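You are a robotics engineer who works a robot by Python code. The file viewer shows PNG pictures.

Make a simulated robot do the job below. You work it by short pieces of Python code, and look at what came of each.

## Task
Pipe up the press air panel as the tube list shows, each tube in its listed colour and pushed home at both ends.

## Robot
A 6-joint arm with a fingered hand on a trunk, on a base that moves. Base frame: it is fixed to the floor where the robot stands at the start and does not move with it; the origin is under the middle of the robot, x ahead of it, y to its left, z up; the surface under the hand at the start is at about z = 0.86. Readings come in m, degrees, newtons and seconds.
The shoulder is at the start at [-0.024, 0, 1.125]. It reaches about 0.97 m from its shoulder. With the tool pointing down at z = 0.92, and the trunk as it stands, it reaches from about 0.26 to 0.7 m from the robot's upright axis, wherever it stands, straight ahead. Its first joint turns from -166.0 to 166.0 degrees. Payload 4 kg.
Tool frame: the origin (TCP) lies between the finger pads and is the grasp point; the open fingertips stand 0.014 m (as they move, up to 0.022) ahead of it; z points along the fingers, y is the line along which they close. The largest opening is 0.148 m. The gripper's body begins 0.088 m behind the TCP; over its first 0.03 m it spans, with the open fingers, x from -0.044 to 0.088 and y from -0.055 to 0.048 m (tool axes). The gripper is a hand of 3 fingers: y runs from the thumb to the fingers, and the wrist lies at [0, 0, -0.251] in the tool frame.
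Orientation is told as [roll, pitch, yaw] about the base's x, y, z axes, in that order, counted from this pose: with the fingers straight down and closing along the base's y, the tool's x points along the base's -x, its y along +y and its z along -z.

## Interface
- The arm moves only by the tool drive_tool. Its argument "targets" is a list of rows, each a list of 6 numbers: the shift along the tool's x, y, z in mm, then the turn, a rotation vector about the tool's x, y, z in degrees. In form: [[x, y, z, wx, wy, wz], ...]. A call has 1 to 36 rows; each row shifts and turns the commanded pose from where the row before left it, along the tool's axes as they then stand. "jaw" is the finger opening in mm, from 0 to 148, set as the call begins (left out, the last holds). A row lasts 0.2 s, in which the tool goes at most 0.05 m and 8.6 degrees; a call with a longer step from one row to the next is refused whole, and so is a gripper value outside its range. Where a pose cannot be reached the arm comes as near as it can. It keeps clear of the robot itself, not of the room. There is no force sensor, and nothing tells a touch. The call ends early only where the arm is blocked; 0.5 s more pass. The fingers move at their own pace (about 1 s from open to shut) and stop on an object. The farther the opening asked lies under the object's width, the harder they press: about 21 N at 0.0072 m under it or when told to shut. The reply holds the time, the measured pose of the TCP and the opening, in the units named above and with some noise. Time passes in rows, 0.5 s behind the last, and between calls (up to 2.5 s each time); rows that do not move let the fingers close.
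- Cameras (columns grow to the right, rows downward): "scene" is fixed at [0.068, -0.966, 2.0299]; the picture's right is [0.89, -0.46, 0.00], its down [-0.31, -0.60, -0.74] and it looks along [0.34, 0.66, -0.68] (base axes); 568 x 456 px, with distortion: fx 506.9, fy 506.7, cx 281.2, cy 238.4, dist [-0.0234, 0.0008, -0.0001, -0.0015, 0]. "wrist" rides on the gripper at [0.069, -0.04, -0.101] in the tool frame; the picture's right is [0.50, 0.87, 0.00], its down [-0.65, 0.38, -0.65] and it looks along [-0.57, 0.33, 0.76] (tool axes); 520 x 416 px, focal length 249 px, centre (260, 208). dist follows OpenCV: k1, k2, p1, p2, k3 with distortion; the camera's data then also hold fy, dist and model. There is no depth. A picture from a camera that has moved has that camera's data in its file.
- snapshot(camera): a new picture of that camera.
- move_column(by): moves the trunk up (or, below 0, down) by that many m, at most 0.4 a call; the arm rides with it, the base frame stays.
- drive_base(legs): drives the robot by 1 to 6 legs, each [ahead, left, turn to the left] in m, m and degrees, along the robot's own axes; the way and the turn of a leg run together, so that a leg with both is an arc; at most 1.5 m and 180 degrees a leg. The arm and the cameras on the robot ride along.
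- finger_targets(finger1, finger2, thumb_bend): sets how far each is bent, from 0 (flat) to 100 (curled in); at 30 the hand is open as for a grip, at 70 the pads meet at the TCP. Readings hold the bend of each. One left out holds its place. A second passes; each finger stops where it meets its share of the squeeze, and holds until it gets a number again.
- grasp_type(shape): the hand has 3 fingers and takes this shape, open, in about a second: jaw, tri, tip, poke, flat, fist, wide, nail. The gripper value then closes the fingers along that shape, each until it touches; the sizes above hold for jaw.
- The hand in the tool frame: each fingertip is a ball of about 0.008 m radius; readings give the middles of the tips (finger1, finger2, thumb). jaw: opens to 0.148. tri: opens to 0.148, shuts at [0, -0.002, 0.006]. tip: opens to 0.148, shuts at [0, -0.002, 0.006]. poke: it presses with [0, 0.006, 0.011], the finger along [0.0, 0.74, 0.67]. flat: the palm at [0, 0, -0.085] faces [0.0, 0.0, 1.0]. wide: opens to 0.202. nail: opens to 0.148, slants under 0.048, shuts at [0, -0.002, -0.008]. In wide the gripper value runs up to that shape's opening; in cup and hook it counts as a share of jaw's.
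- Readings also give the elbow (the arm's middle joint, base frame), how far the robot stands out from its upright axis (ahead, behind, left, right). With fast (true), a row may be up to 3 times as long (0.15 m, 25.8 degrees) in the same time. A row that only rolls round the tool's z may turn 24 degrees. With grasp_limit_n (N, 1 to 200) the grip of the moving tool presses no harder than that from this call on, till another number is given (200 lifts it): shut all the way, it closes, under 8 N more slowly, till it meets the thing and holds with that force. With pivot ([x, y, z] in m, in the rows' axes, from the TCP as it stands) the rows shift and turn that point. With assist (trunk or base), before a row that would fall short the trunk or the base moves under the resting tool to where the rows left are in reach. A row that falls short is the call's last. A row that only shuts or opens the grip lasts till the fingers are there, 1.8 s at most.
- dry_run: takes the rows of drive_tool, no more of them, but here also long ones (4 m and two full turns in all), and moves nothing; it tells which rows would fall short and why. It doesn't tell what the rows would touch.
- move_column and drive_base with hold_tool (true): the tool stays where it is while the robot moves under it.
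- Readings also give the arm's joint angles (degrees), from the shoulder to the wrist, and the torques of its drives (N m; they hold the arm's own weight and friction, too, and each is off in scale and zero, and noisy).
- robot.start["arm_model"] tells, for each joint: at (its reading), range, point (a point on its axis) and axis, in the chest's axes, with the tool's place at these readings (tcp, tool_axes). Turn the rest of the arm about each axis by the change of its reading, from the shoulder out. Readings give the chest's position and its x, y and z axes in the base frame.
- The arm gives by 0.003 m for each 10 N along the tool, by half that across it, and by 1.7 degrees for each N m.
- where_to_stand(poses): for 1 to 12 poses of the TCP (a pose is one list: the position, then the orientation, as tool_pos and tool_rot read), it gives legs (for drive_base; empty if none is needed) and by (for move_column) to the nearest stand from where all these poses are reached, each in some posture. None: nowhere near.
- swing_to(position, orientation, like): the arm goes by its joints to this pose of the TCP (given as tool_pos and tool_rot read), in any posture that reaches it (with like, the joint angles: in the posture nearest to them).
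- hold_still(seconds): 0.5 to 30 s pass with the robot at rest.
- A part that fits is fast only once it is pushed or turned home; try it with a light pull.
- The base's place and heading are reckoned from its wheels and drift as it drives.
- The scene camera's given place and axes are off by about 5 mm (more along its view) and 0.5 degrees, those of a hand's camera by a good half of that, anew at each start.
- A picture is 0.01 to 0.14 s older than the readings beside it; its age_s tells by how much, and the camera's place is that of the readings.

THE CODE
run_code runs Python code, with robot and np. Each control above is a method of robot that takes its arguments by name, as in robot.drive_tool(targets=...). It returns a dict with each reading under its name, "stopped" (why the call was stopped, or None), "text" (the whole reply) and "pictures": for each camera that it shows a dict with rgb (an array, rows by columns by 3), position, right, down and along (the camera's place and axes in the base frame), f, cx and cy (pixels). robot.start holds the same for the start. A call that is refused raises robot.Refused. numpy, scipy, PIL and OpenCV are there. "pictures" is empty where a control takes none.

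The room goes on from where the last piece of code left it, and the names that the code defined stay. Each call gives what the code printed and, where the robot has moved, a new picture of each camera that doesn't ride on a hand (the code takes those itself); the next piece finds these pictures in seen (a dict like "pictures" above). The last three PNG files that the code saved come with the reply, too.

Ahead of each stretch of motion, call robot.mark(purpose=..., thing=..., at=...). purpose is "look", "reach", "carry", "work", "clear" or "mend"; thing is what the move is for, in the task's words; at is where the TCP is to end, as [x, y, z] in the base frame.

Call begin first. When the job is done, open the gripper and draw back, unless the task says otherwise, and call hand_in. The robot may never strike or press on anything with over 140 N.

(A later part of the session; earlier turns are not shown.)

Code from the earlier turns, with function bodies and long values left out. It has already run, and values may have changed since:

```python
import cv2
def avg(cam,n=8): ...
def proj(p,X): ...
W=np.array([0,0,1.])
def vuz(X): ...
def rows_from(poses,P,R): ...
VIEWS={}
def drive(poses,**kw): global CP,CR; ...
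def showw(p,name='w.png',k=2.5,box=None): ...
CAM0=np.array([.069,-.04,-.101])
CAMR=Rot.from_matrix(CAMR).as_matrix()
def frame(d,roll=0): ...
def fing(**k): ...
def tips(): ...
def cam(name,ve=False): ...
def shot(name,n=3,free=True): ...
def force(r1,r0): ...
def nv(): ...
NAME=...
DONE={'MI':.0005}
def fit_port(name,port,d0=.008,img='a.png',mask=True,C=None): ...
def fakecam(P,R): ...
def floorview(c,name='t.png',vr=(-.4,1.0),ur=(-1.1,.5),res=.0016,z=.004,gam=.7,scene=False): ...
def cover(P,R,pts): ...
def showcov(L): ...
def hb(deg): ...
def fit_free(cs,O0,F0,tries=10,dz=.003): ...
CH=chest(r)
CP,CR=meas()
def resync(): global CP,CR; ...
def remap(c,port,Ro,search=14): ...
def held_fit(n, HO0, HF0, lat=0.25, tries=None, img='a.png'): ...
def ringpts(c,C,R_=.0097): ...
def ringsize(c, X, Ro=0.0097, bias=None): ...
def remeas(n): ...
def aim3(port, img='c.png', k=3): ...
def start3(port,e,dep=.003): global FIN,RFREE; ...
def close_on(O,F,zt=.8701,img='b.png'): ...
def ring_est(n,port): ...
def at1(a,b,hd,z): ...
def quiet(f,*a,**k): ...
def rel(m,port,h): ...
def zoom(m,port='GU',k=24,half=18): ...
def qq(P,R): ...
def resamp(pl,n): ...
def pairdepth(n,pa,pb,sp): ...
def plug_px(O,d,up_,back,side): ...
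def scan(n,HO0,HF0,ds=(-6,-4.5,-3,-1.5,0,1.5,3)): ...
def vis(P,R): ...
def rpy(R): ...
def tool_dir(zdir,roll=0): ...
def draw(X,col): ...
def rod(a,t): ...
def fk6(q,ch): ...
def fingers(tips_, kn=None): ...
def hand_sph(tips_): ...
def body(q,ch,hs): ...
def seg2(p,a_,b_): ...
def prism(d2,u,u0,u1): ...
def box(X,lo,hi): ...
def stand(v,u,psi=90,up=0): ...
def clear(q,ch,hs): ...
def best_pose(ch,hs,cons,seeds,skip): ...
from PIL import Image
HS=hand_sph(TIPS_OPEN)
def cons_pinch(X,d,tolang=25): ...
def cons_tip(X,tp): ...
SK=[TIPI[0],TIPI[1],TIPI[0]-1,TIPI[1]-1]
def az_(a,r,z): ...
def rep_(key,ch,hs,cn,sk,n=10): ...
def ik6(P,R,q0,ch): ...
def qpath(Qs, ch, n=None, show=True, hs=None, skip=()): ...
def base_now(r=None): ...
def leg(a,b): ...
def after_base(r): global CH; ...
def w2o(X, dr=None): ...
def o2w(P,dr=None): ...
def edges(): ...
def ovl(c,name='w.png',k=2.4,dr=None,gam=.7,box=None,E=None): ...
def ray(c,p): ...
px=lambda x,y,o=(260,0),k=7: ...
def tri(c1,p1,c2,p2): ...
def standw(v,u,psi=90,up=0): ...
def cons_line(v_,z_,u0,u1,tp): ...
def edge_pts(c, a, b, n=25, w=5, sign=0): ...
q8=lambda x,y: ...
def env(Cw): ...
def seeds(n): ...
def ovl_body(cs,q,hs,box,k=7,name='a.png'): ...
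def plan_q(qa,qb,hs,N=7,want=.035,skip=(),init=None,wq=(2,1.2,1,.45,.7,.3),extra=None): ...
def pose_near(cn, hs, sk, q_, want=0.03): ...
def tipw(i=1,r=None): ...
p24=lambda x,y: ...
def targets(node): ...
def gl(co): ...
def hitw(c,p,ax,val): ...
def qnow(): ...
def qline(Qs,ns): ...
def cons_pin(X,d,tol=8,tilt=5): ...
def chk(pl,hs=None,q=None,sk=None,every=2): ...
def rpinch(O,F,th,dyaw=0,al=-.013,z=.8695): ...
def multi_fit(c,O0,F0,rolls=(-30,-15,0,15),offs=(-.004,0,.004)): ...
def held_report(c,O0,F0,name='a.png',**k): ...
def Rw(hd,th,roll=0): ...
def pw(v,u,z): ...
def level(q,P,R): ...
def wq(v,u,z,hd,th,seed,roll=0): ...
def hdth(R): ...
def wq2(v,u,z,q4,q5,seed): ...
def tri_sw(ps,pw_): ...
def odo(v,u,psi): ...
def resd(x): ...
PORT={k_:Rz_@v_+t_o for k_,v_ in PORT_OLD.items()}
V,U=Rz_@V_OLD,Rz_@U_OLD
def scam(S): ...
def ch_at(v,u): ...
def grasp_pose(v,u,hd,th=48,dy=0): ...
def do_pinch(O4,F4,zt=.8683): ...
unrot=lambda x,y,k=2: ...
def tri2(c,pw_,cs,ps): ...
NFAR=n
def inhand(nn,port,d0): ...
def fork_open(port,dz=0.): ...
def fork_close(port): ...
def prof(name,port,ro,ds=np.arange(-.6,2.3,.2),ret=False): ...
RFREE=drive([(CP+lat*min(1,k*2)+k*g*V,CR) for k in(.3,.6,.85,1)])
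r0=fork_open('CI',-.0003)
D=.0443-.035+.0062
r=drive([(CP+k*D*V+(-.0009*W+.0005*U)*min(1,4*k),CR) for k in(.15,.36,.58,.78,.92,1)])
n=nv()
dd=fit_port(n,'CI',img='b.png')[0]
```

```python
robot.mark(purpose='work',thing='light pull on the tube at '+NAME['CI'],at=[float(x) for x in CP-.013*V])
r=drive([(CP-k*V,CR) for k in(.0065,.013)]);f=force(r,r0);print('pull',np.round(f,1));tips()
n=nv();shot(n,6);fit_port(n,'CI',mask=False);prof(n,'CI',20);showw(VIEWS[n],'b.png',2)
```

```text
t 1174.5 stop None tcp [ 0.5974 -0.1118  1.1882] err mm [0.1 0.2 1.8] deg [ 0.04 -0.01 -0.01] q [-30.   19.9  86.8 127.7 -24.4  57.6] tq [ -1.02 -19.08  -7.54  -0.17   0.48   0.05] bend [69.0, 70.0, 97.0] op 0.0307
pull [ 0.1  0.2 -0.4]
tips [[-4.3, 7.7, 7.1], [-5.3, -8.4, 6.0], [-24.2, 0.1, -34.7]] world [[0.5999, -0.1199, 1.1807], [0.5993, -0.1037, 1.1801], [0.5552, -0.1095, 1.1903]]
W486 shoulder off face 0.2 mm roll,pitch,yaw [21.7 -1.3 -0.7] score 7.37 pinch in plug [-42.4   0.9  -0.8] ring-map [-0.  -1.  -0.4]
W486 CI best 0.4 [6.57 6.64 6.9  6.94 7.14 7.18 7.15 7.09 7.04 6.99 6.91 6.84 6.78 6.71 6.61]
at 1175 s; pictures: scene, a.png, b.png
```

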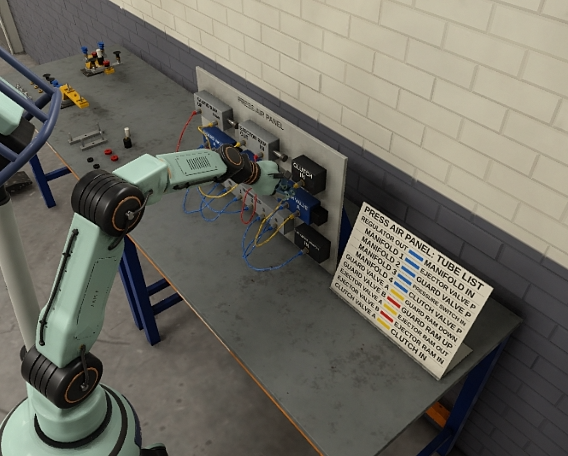

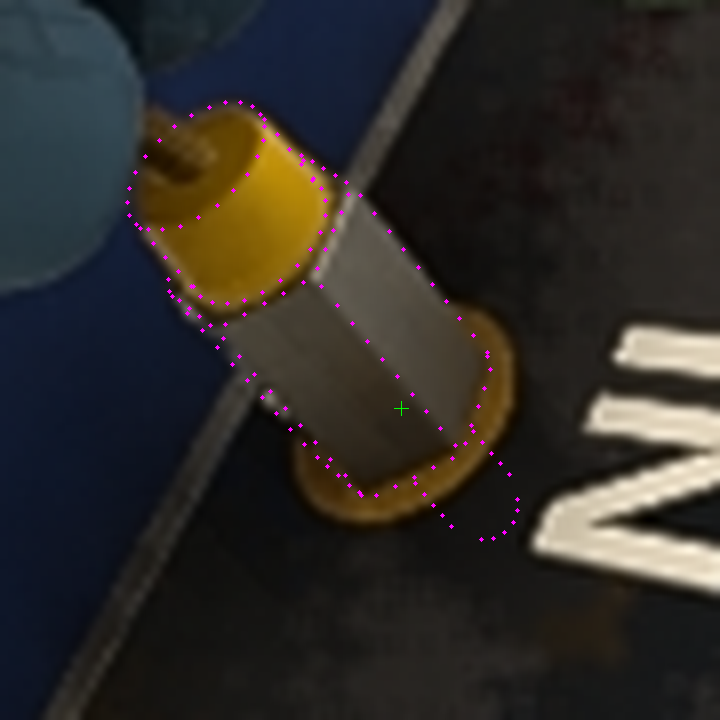

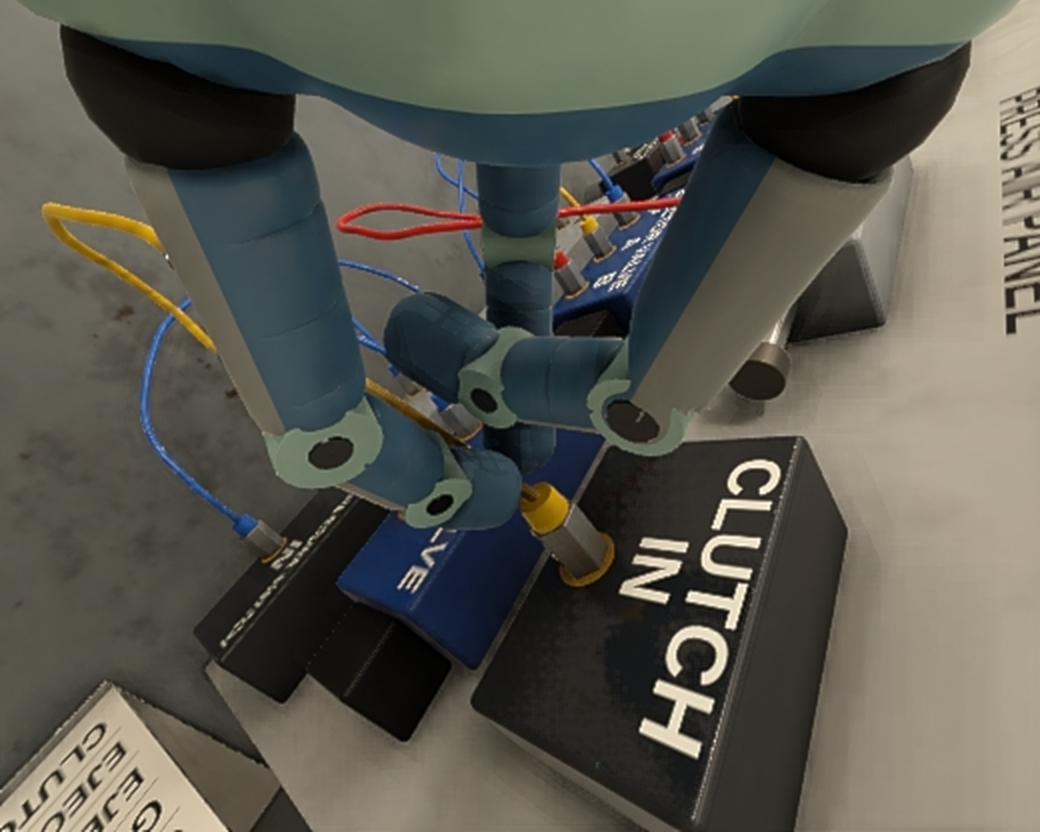

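```python
robot.mark(purpose='work',thing='light pull on the tube at '+NAME['CI'],at=[float(x) for x in CP+.022*V])
fing(finger1=62.7,finger2=62.7)
r0=drive([(CP+k*(.026*V+.003*W-.0004*U),CR) for k in(.35,.75,1)]);r0=fing(finger1=68,finger2=68)
r=drive([(CP-k*V,CR) for k in(.002,.004)]);print('pull',np.round(force(r,r0),1));tips()
n=nv();shot(n,4,free=False);fit_port(n,'CI',img='b.png');prof(n,'CI',20)
robot.mark(purpose='clear',thing='tube at '+NAME['CI'],at=[float(x) for x in CP-.05*V+.04*W])
fing(finger1=61.5,finger2=61.5)
n=nv();shot(n,5);DONE['CI']=fit_port(n,'CI',mask=False)[0];prof(n,'CI',20)
```

```text
t 1176.1 stop None tcp [ 0.5972 -0.1118  1.188 ] err mm [-0.1  0.3  1.6] deg [-0.07 -0.11 -0.01] q [-30.   19.9  86.8 127.7 -24.5  57.5] tq [ -0.96 -18.66  -8.03  -0.23   0.52   0.1 ] bend [62.0, 62.0, 95.0] op 0.0283
tips [[-11.2, 20.3, 6.1], [-11.1, -18.7, 6.7], [-25.5, -0.3, -30.0]] world [[0.594, -0.1323, 1.1761], [0.5967, -0.0935, 1.1745], [0.5579, -0.1094, 1.1862]]
t 1177.1 stop None tcp [ 0.624  -0.1112  1.1901] err mm [0.7 1.2 0.7] deg [ 0.04  0.09 -0.01] q [-29.2  23.9  79.6 133.8 -26.   50.7] tq [ -0.87 -20.43  -7.79  -0.28   0.68   0.09] bend [62.0, 62.0, 96.0] op 0.0277
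t 1178.4 stop None tcp [ 0.624  -0.1112  1.1892] err mm [ 0.7  1.2 -0.2] deg [0.05 0.19 0.08] q [-29.3  23.8  79.9 133.6 -26.   50.9] tq [ -1.4  -21.29 -10.15  -0.4    1.4    0.06] bend [66.0, 66.0, 96.0] op 0.0289
tips [[-6.7, 13.5, 8.0], [-5.9, -13.7, 7.0], [-24.6, -0.3, -29.6]] world [[0.6254, -0.1252, 1.1794], [0.6266, -0.0979, 1.1798], [0.5856, -0.1089, 1.188]]
t 1179.2 stop None tcp [ 0.6227 -0.1109  1.1894] err mm [ 3.4  1.6 -0. ] deg [-0.05  0.19 -0.02] q [-29.4  23.4  80.7 132.7 -25.7  51.9] tq [ -2.15 -21.45  -7.96  -0.25   0.57   0.12] bend [66.0, 67.0, 96.0] op 0.0294
pull [-6.6 -0.5 -0.2]
tips [[-5.2, 13.7, 8.4], [-5.0, -11.5, 7.4], [-24.6, -0.3, -29.6]] world [[0.6254, -0.1251, 1.1806], [0.6261, -0.0998, 1.1805], [0.5843, -0.1085, 1.1882]]
W487 shoulder off face -0.1 mm roll,pitch,yaw [24.8  1.4 -1.1] score 7.66 pinch in plug [-16.4  -0.7  -1.7] ring-map [0. 0. 0.]
W487 CI best -0.2 [6.86 6.94 7.01 6.92 6.84 6.73 6.57 6.4  6.01 5.92 5.81 5.38 5.35 5.49 5.44]
t 1180.4 stop None tcp [ 0.621  -0.1106  1.1905] err mm [1.8 1.8 1.1] deg [ 0.04  0.09 -0.01] q [-29.4  23.3  80.8 132.7 -25.7  51.9] tq [ -0.95 -19.68  -8.14  -0.21   0.62   0.08] bend [61.0, 61.0, 95.0] op 0.0282
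tips [[-11.2, 20.6, 5.6], [-12.0, -21.6, 6.0], [-24.7, -0.2, -29.8]] world [[0.6174, -0.1315, 1.1789], [0.6196, -0.0894, 1.1766], [0.5824, -0.1084, 1.1893]]
W488 shoulder off face 0.1 mm roll,pitch,yaw [23.2 -0.5 -2.1] score 6.98 pinch in plug [-24.1   1.3  -3.9] ring-map [-0.  -0.8 -0.7]
W488 CI best 0.4 [6.18 6.31 6.67 6.8  6.8  6.84 6.82 6.76 6.64 6.56 6.23 6.18 6.03 5.93 5.76]
at 1180 s; pictures: scene, b.png, a.png
```

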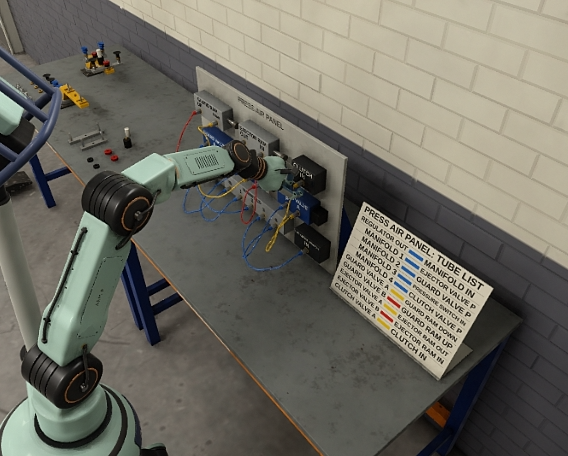

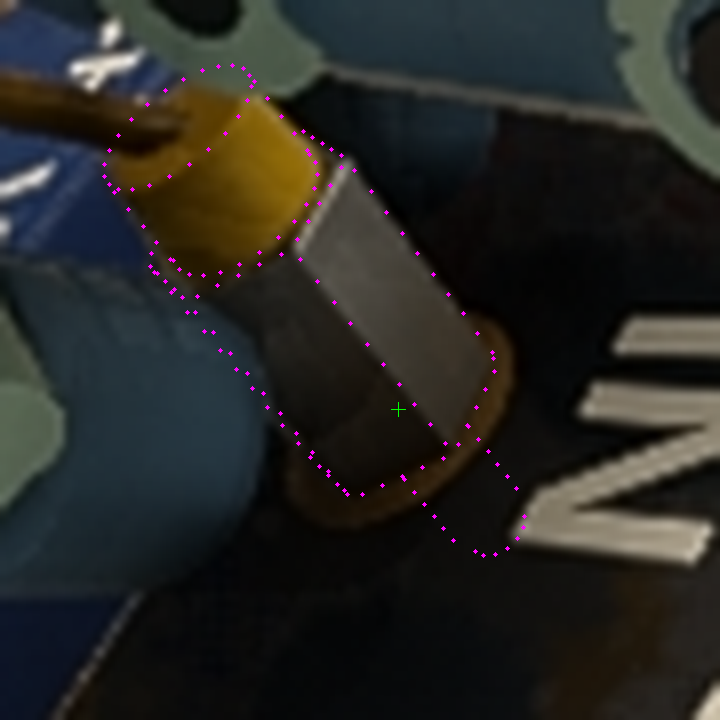

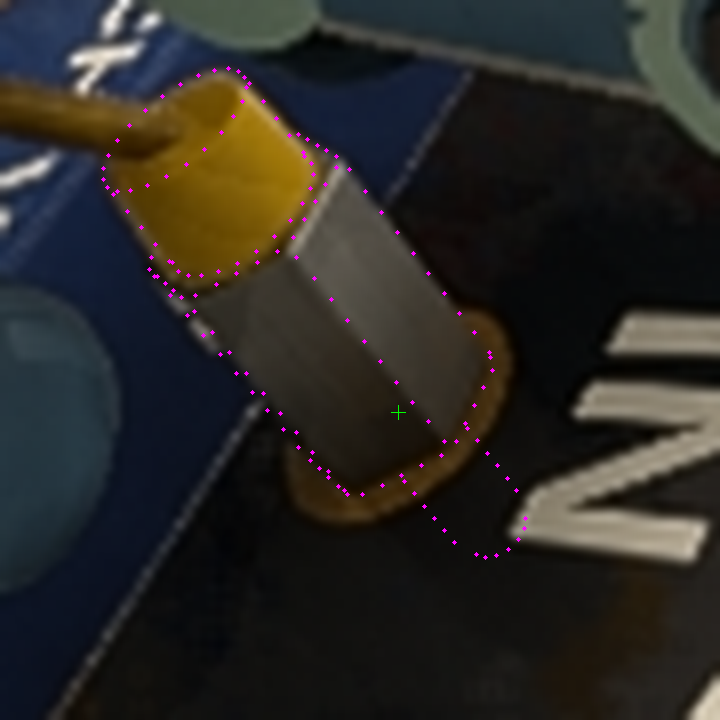

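```python
Q=[qnow()]
for w in [(.585,-.112,1.222,-3,52),(.51,-.105,1.25,-3,54)]: Q.append(wq(*w,Q[-1]))
for w in [(.40,-.06,1.25,0,62),(.38,-.06,1.24,0,66),(.38,-.08,1.25,5,62)]:
    q=wq(*w,Q[-1]);P,R=fk6(q,CH)[:2];cc=dict(cam(n));Rc=R@CAMR;cc.update(position=P+R@CAM0,right=Rc[:,0],down=Rc[:,1],along=Rc[:,2])
    print({k:tuple(((np.array([519,415])-proj(cc,PORT[k][None])[0])*2).astype(int).tolist()) for k in('GU','RO','CI','PS','EB','M3')})
```

```text
(0.585, -0.112, 1.222, -3, 52) [-30  17  86 137 -26  50]  [352 422  96 113 203]
(0.51, -0.105, 1.25, -3, 54) [-34   5  99 125 -27  62]  [379 497 171 190 275]
(0.4, -0.06, 1.25, 0, 62) [-48  -8 121  92 -33 100]  [373 606 280 303 384]
{'GU': (764, 302), 'RO': (589, 317), 'CI': (552, 823), 'PS': (295, 700), 'EB': (547, 504), 'M3': (448, 501)}
(0.38, -0.06, 1.24, 0, 66) [-51  -9 127  80 -37 114]  [360 625 299 321 397]
{'GU': (759, 314), 'RO': (585, 317), 'CI': (551, 824), 'PS': (290, 696), 'EB': (543, 508), 'M3': (443, 499)}
(0.38, -0.08, 1.25, 5, 62) [-44 -13 126  90 -25  98]  [373 624 298 317 392]
{'GU': (771, 349), 'RO': (602, 354), 'CI': (561, 838), 'PS': (303, 711), 'EB': (558, 531), 'M3': (461, 523)}
at 1180 s; pictures: none, as the robot has not moved
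```

```python
Q.append(wq(.385,-.09,1.25,-10,60,Q[-1]))
pl,QQ=qpath(Q,CH,n=12,hs=HS,skip=SK,show=False);print([np.round(vuz(p[0]),3).tolist() for p in pl])
robot.mark(purpose='clear',thing='hand away from the press air panel',at=[float(x) for x in pl[-1][0]])
print(robot.dry_run(targets=rows_from(pl,CP,CR))['text'][:40])
k=next(i for i,p in enumerate(pl) if p[0]@V<.53)+1
r=drive(pl[:k]);r=drive(pl[k:]+[pl[-1]],jaw=148)
n=nv();shot(n,8);showw(VIEWS[n],'a.png',2.6)
S=avg('scene',10);Image.fromarray(np.clip(S['rgb'],0,255).astype(np.uint8)[55:290,160:360]).resize((1000,1175),Image.LANCZOS).save('b.png')
```

```text
(0.385, -0.09, 1.25, -10, 60) [-50  -8 120 100 -43  99]  [375 618 292 316 389]
[[0.608, -0.112, 1.201], [0.592, -0.111, 1.215], [0.57, -0.109, 1.229], [0.543, -0.106, 1.24], [0.515, -0.103, 1.246], [0.489, -0.099, 1.246], [0.466, -0.095, 1.244], [0.444, -0.092, 1.244], [0.425, -0.091, 1.244], [0.409, -0.09, 1.246], [0.396, -0.09, 1.248], [0.387, -0.09, 1.25]]
every row is in reach
fingertips at the 
t 1181.8 stop None tcp [ 0.5144 -0.1024  1.2469] err mm [-1.   0.7  0.8] deg [ 0.01 -0.17 -0.18] q [-34.7   5.8  98.8 124.9 -27.8  63.3] tq [ -0.25 -13.85  -8.23  -0.24   0.46   0.06] bend [61.0, 61.0, 95.0] op 0.0282
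t 1183.5 stop None tcp [ 0.3857 -0.0865  1.2496] err mm [-1.3  3.1 -0.4] deg [ 0.13 -0.43 -0.15] q [-50.6  -8.  120.6  99.  -44.   99.9] tq [-0.6  -7.79 -7.67 -0.52 -0.11  0.07] bend [30.0, 30.0, 30.0] op 0.1478
at 1183 s; pictures: scene, a.png, b.png
```

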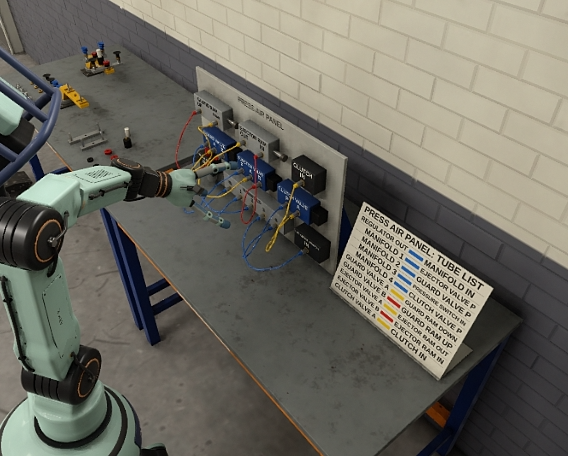

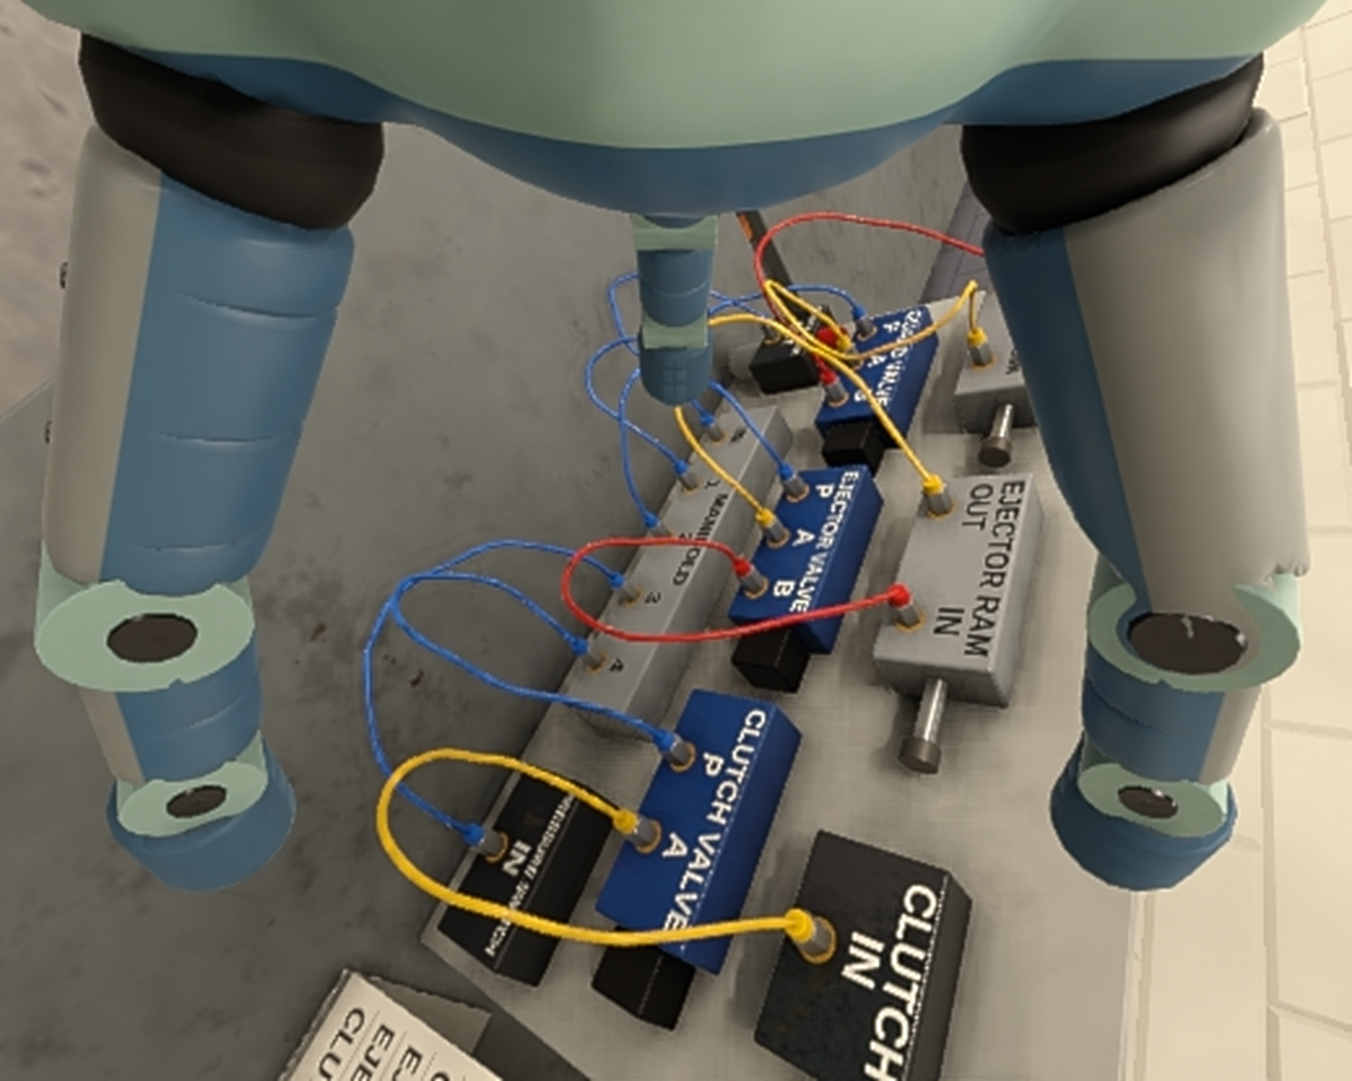

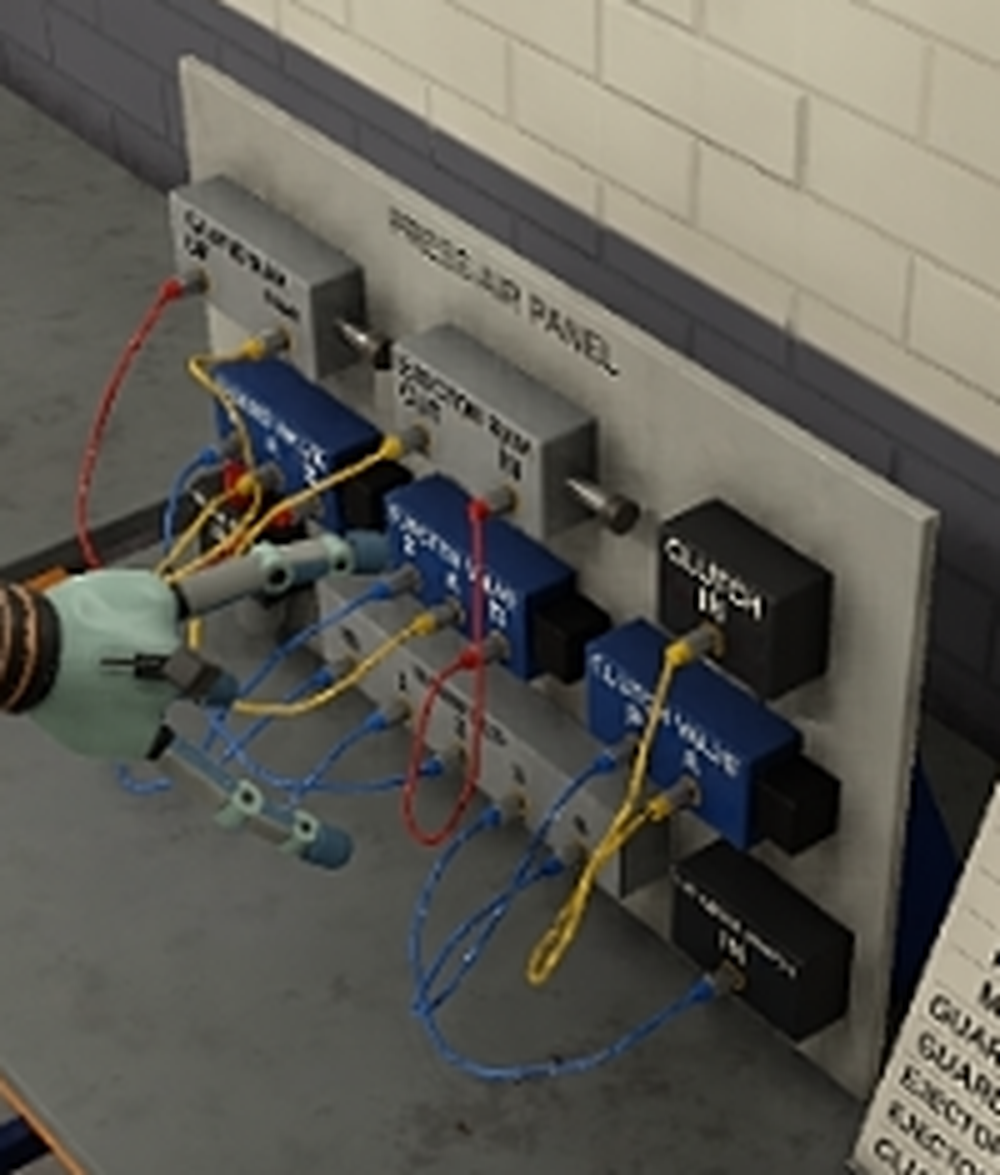

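```python
S=avg('scene',12);im=np.clip(S['rgb'],0,255).astype(np.uint8)
src=np.float32([[364,202],[494,288],[441,379],[331,287]]);M=cv2.getPerspectiveTransform(src,np.float32([[0,0],[900,0],[900,700],[0,700]]))
lst=cv2.warpPerspective(im,M,(900,700),flags=cv2.INTER_CUBIC);Image.fromarray(lst).save('a.png')
im0=np.asarray(robot.start['pictures']['scene']['rgb']).astype(np.uint8);Image.fromarray(np.hstack([im0,im])).resize((1590,638),Image.BICUBIC).save('c.png')
tiles=[];F0=frame(V)
views={k:n for k in PORT};views.update({'GU':'W398' if 'W398' in VIEWS else n})
for k in ['RO','MI','M1','EP','M2','GP','M3','PS','M4','CP','GA','GD','GB','GU','EA','EO','EB','EI','CA','CI']:
    nn=NFAR if k in('GU','GD') else n;cc=cam(nn);X=PORT[k];pts=proj(cc,np.array([X,X-.028*V]));m=pts.mean(0);hw=max(12,np.linalg.norm(pts[0]-pts[1])*1.15);sc=110/hw
    A=np.float32([[-sc,0,110+sc*m[0]],[0,-sc,110+sc*m[1]]]);t=cv2.warpAffine(((cc['rgb']/255)**.7*255).astype(np.uint8),A,(220,220),flags=cv2.INTER_CUBIC).copy()
    cv2.putText(t,k,(4,16),0,.6,(255,255,255),2);tiles.append(t)
Image.fromarray(np.vstack([np.hstack(tiles[i:i+5]) for i in range(0,20,5)])).save('b.png')
print({k:round(float(v)*1000,1) for k,v in DONE.items()},len(DONE))
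```

```text
{'MI': 0.5, 'RO': 0.0, 'M1': -0.1, 'EP': -0.0, 'M2': -0.4, 'GP': 1.2, 'M3': -0.2, 'PS': 0.5, 'M4': -0.2, 'CP': -0.2, 'GA': 1.0, 'GD': 0.7, 'GB': 1.1, 'GU': -0.4, 'EA': 0.1, 'EO': 0.1, 'EB': -0.4, 'EI': -0.1, 'CA': 0.8, 'CI': 0.1} 20
at 1183 s; pictures: a.png, c.png, b.png
```

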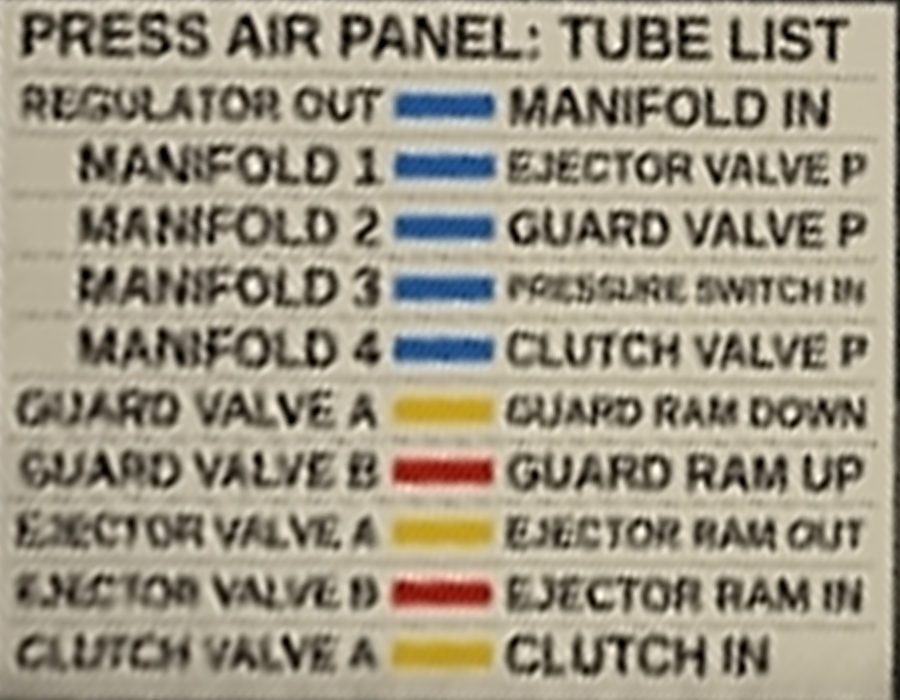

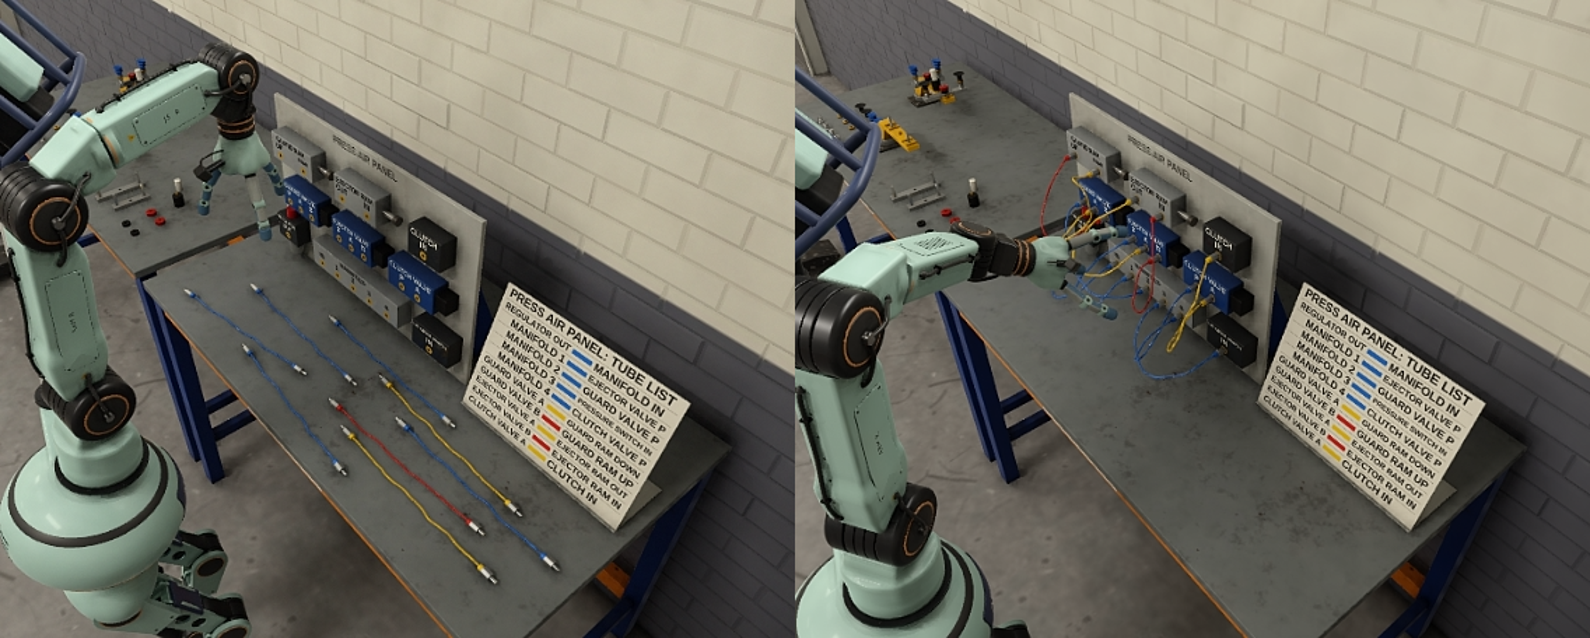

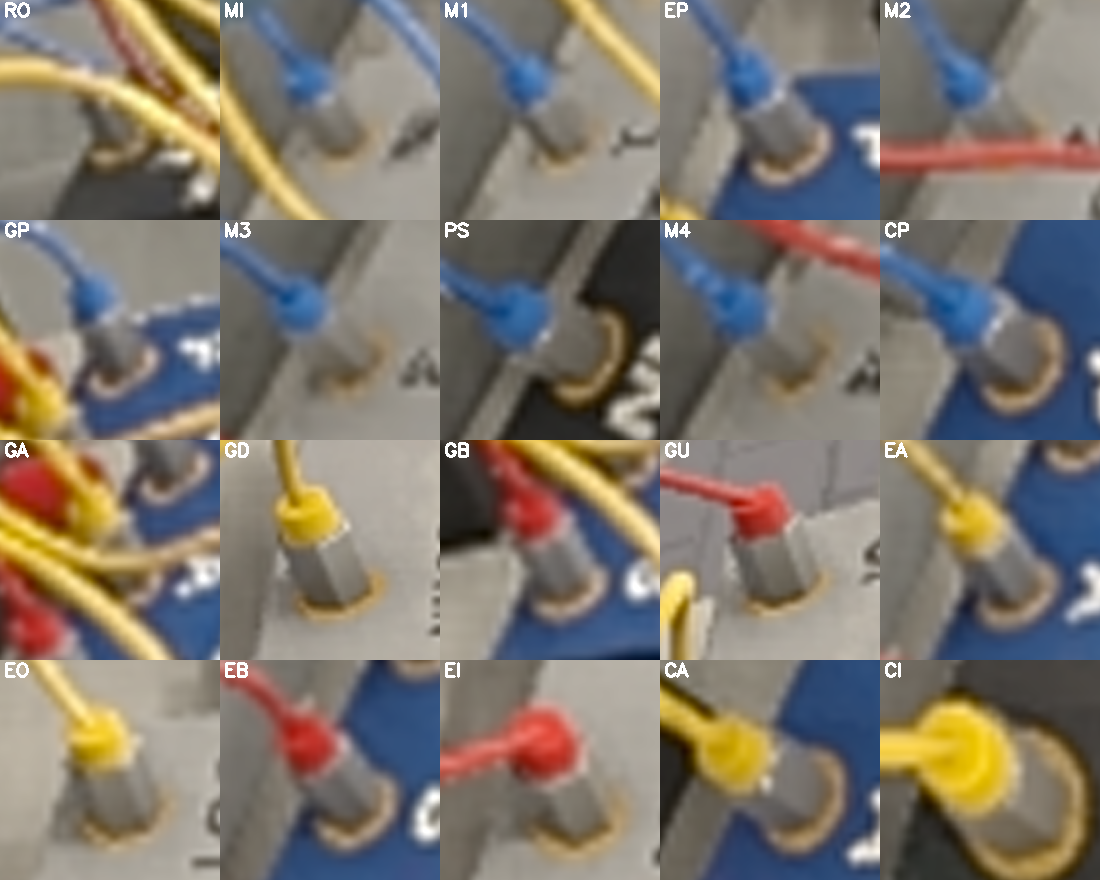

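Request:
hand_in()

```text
Handed in.
```

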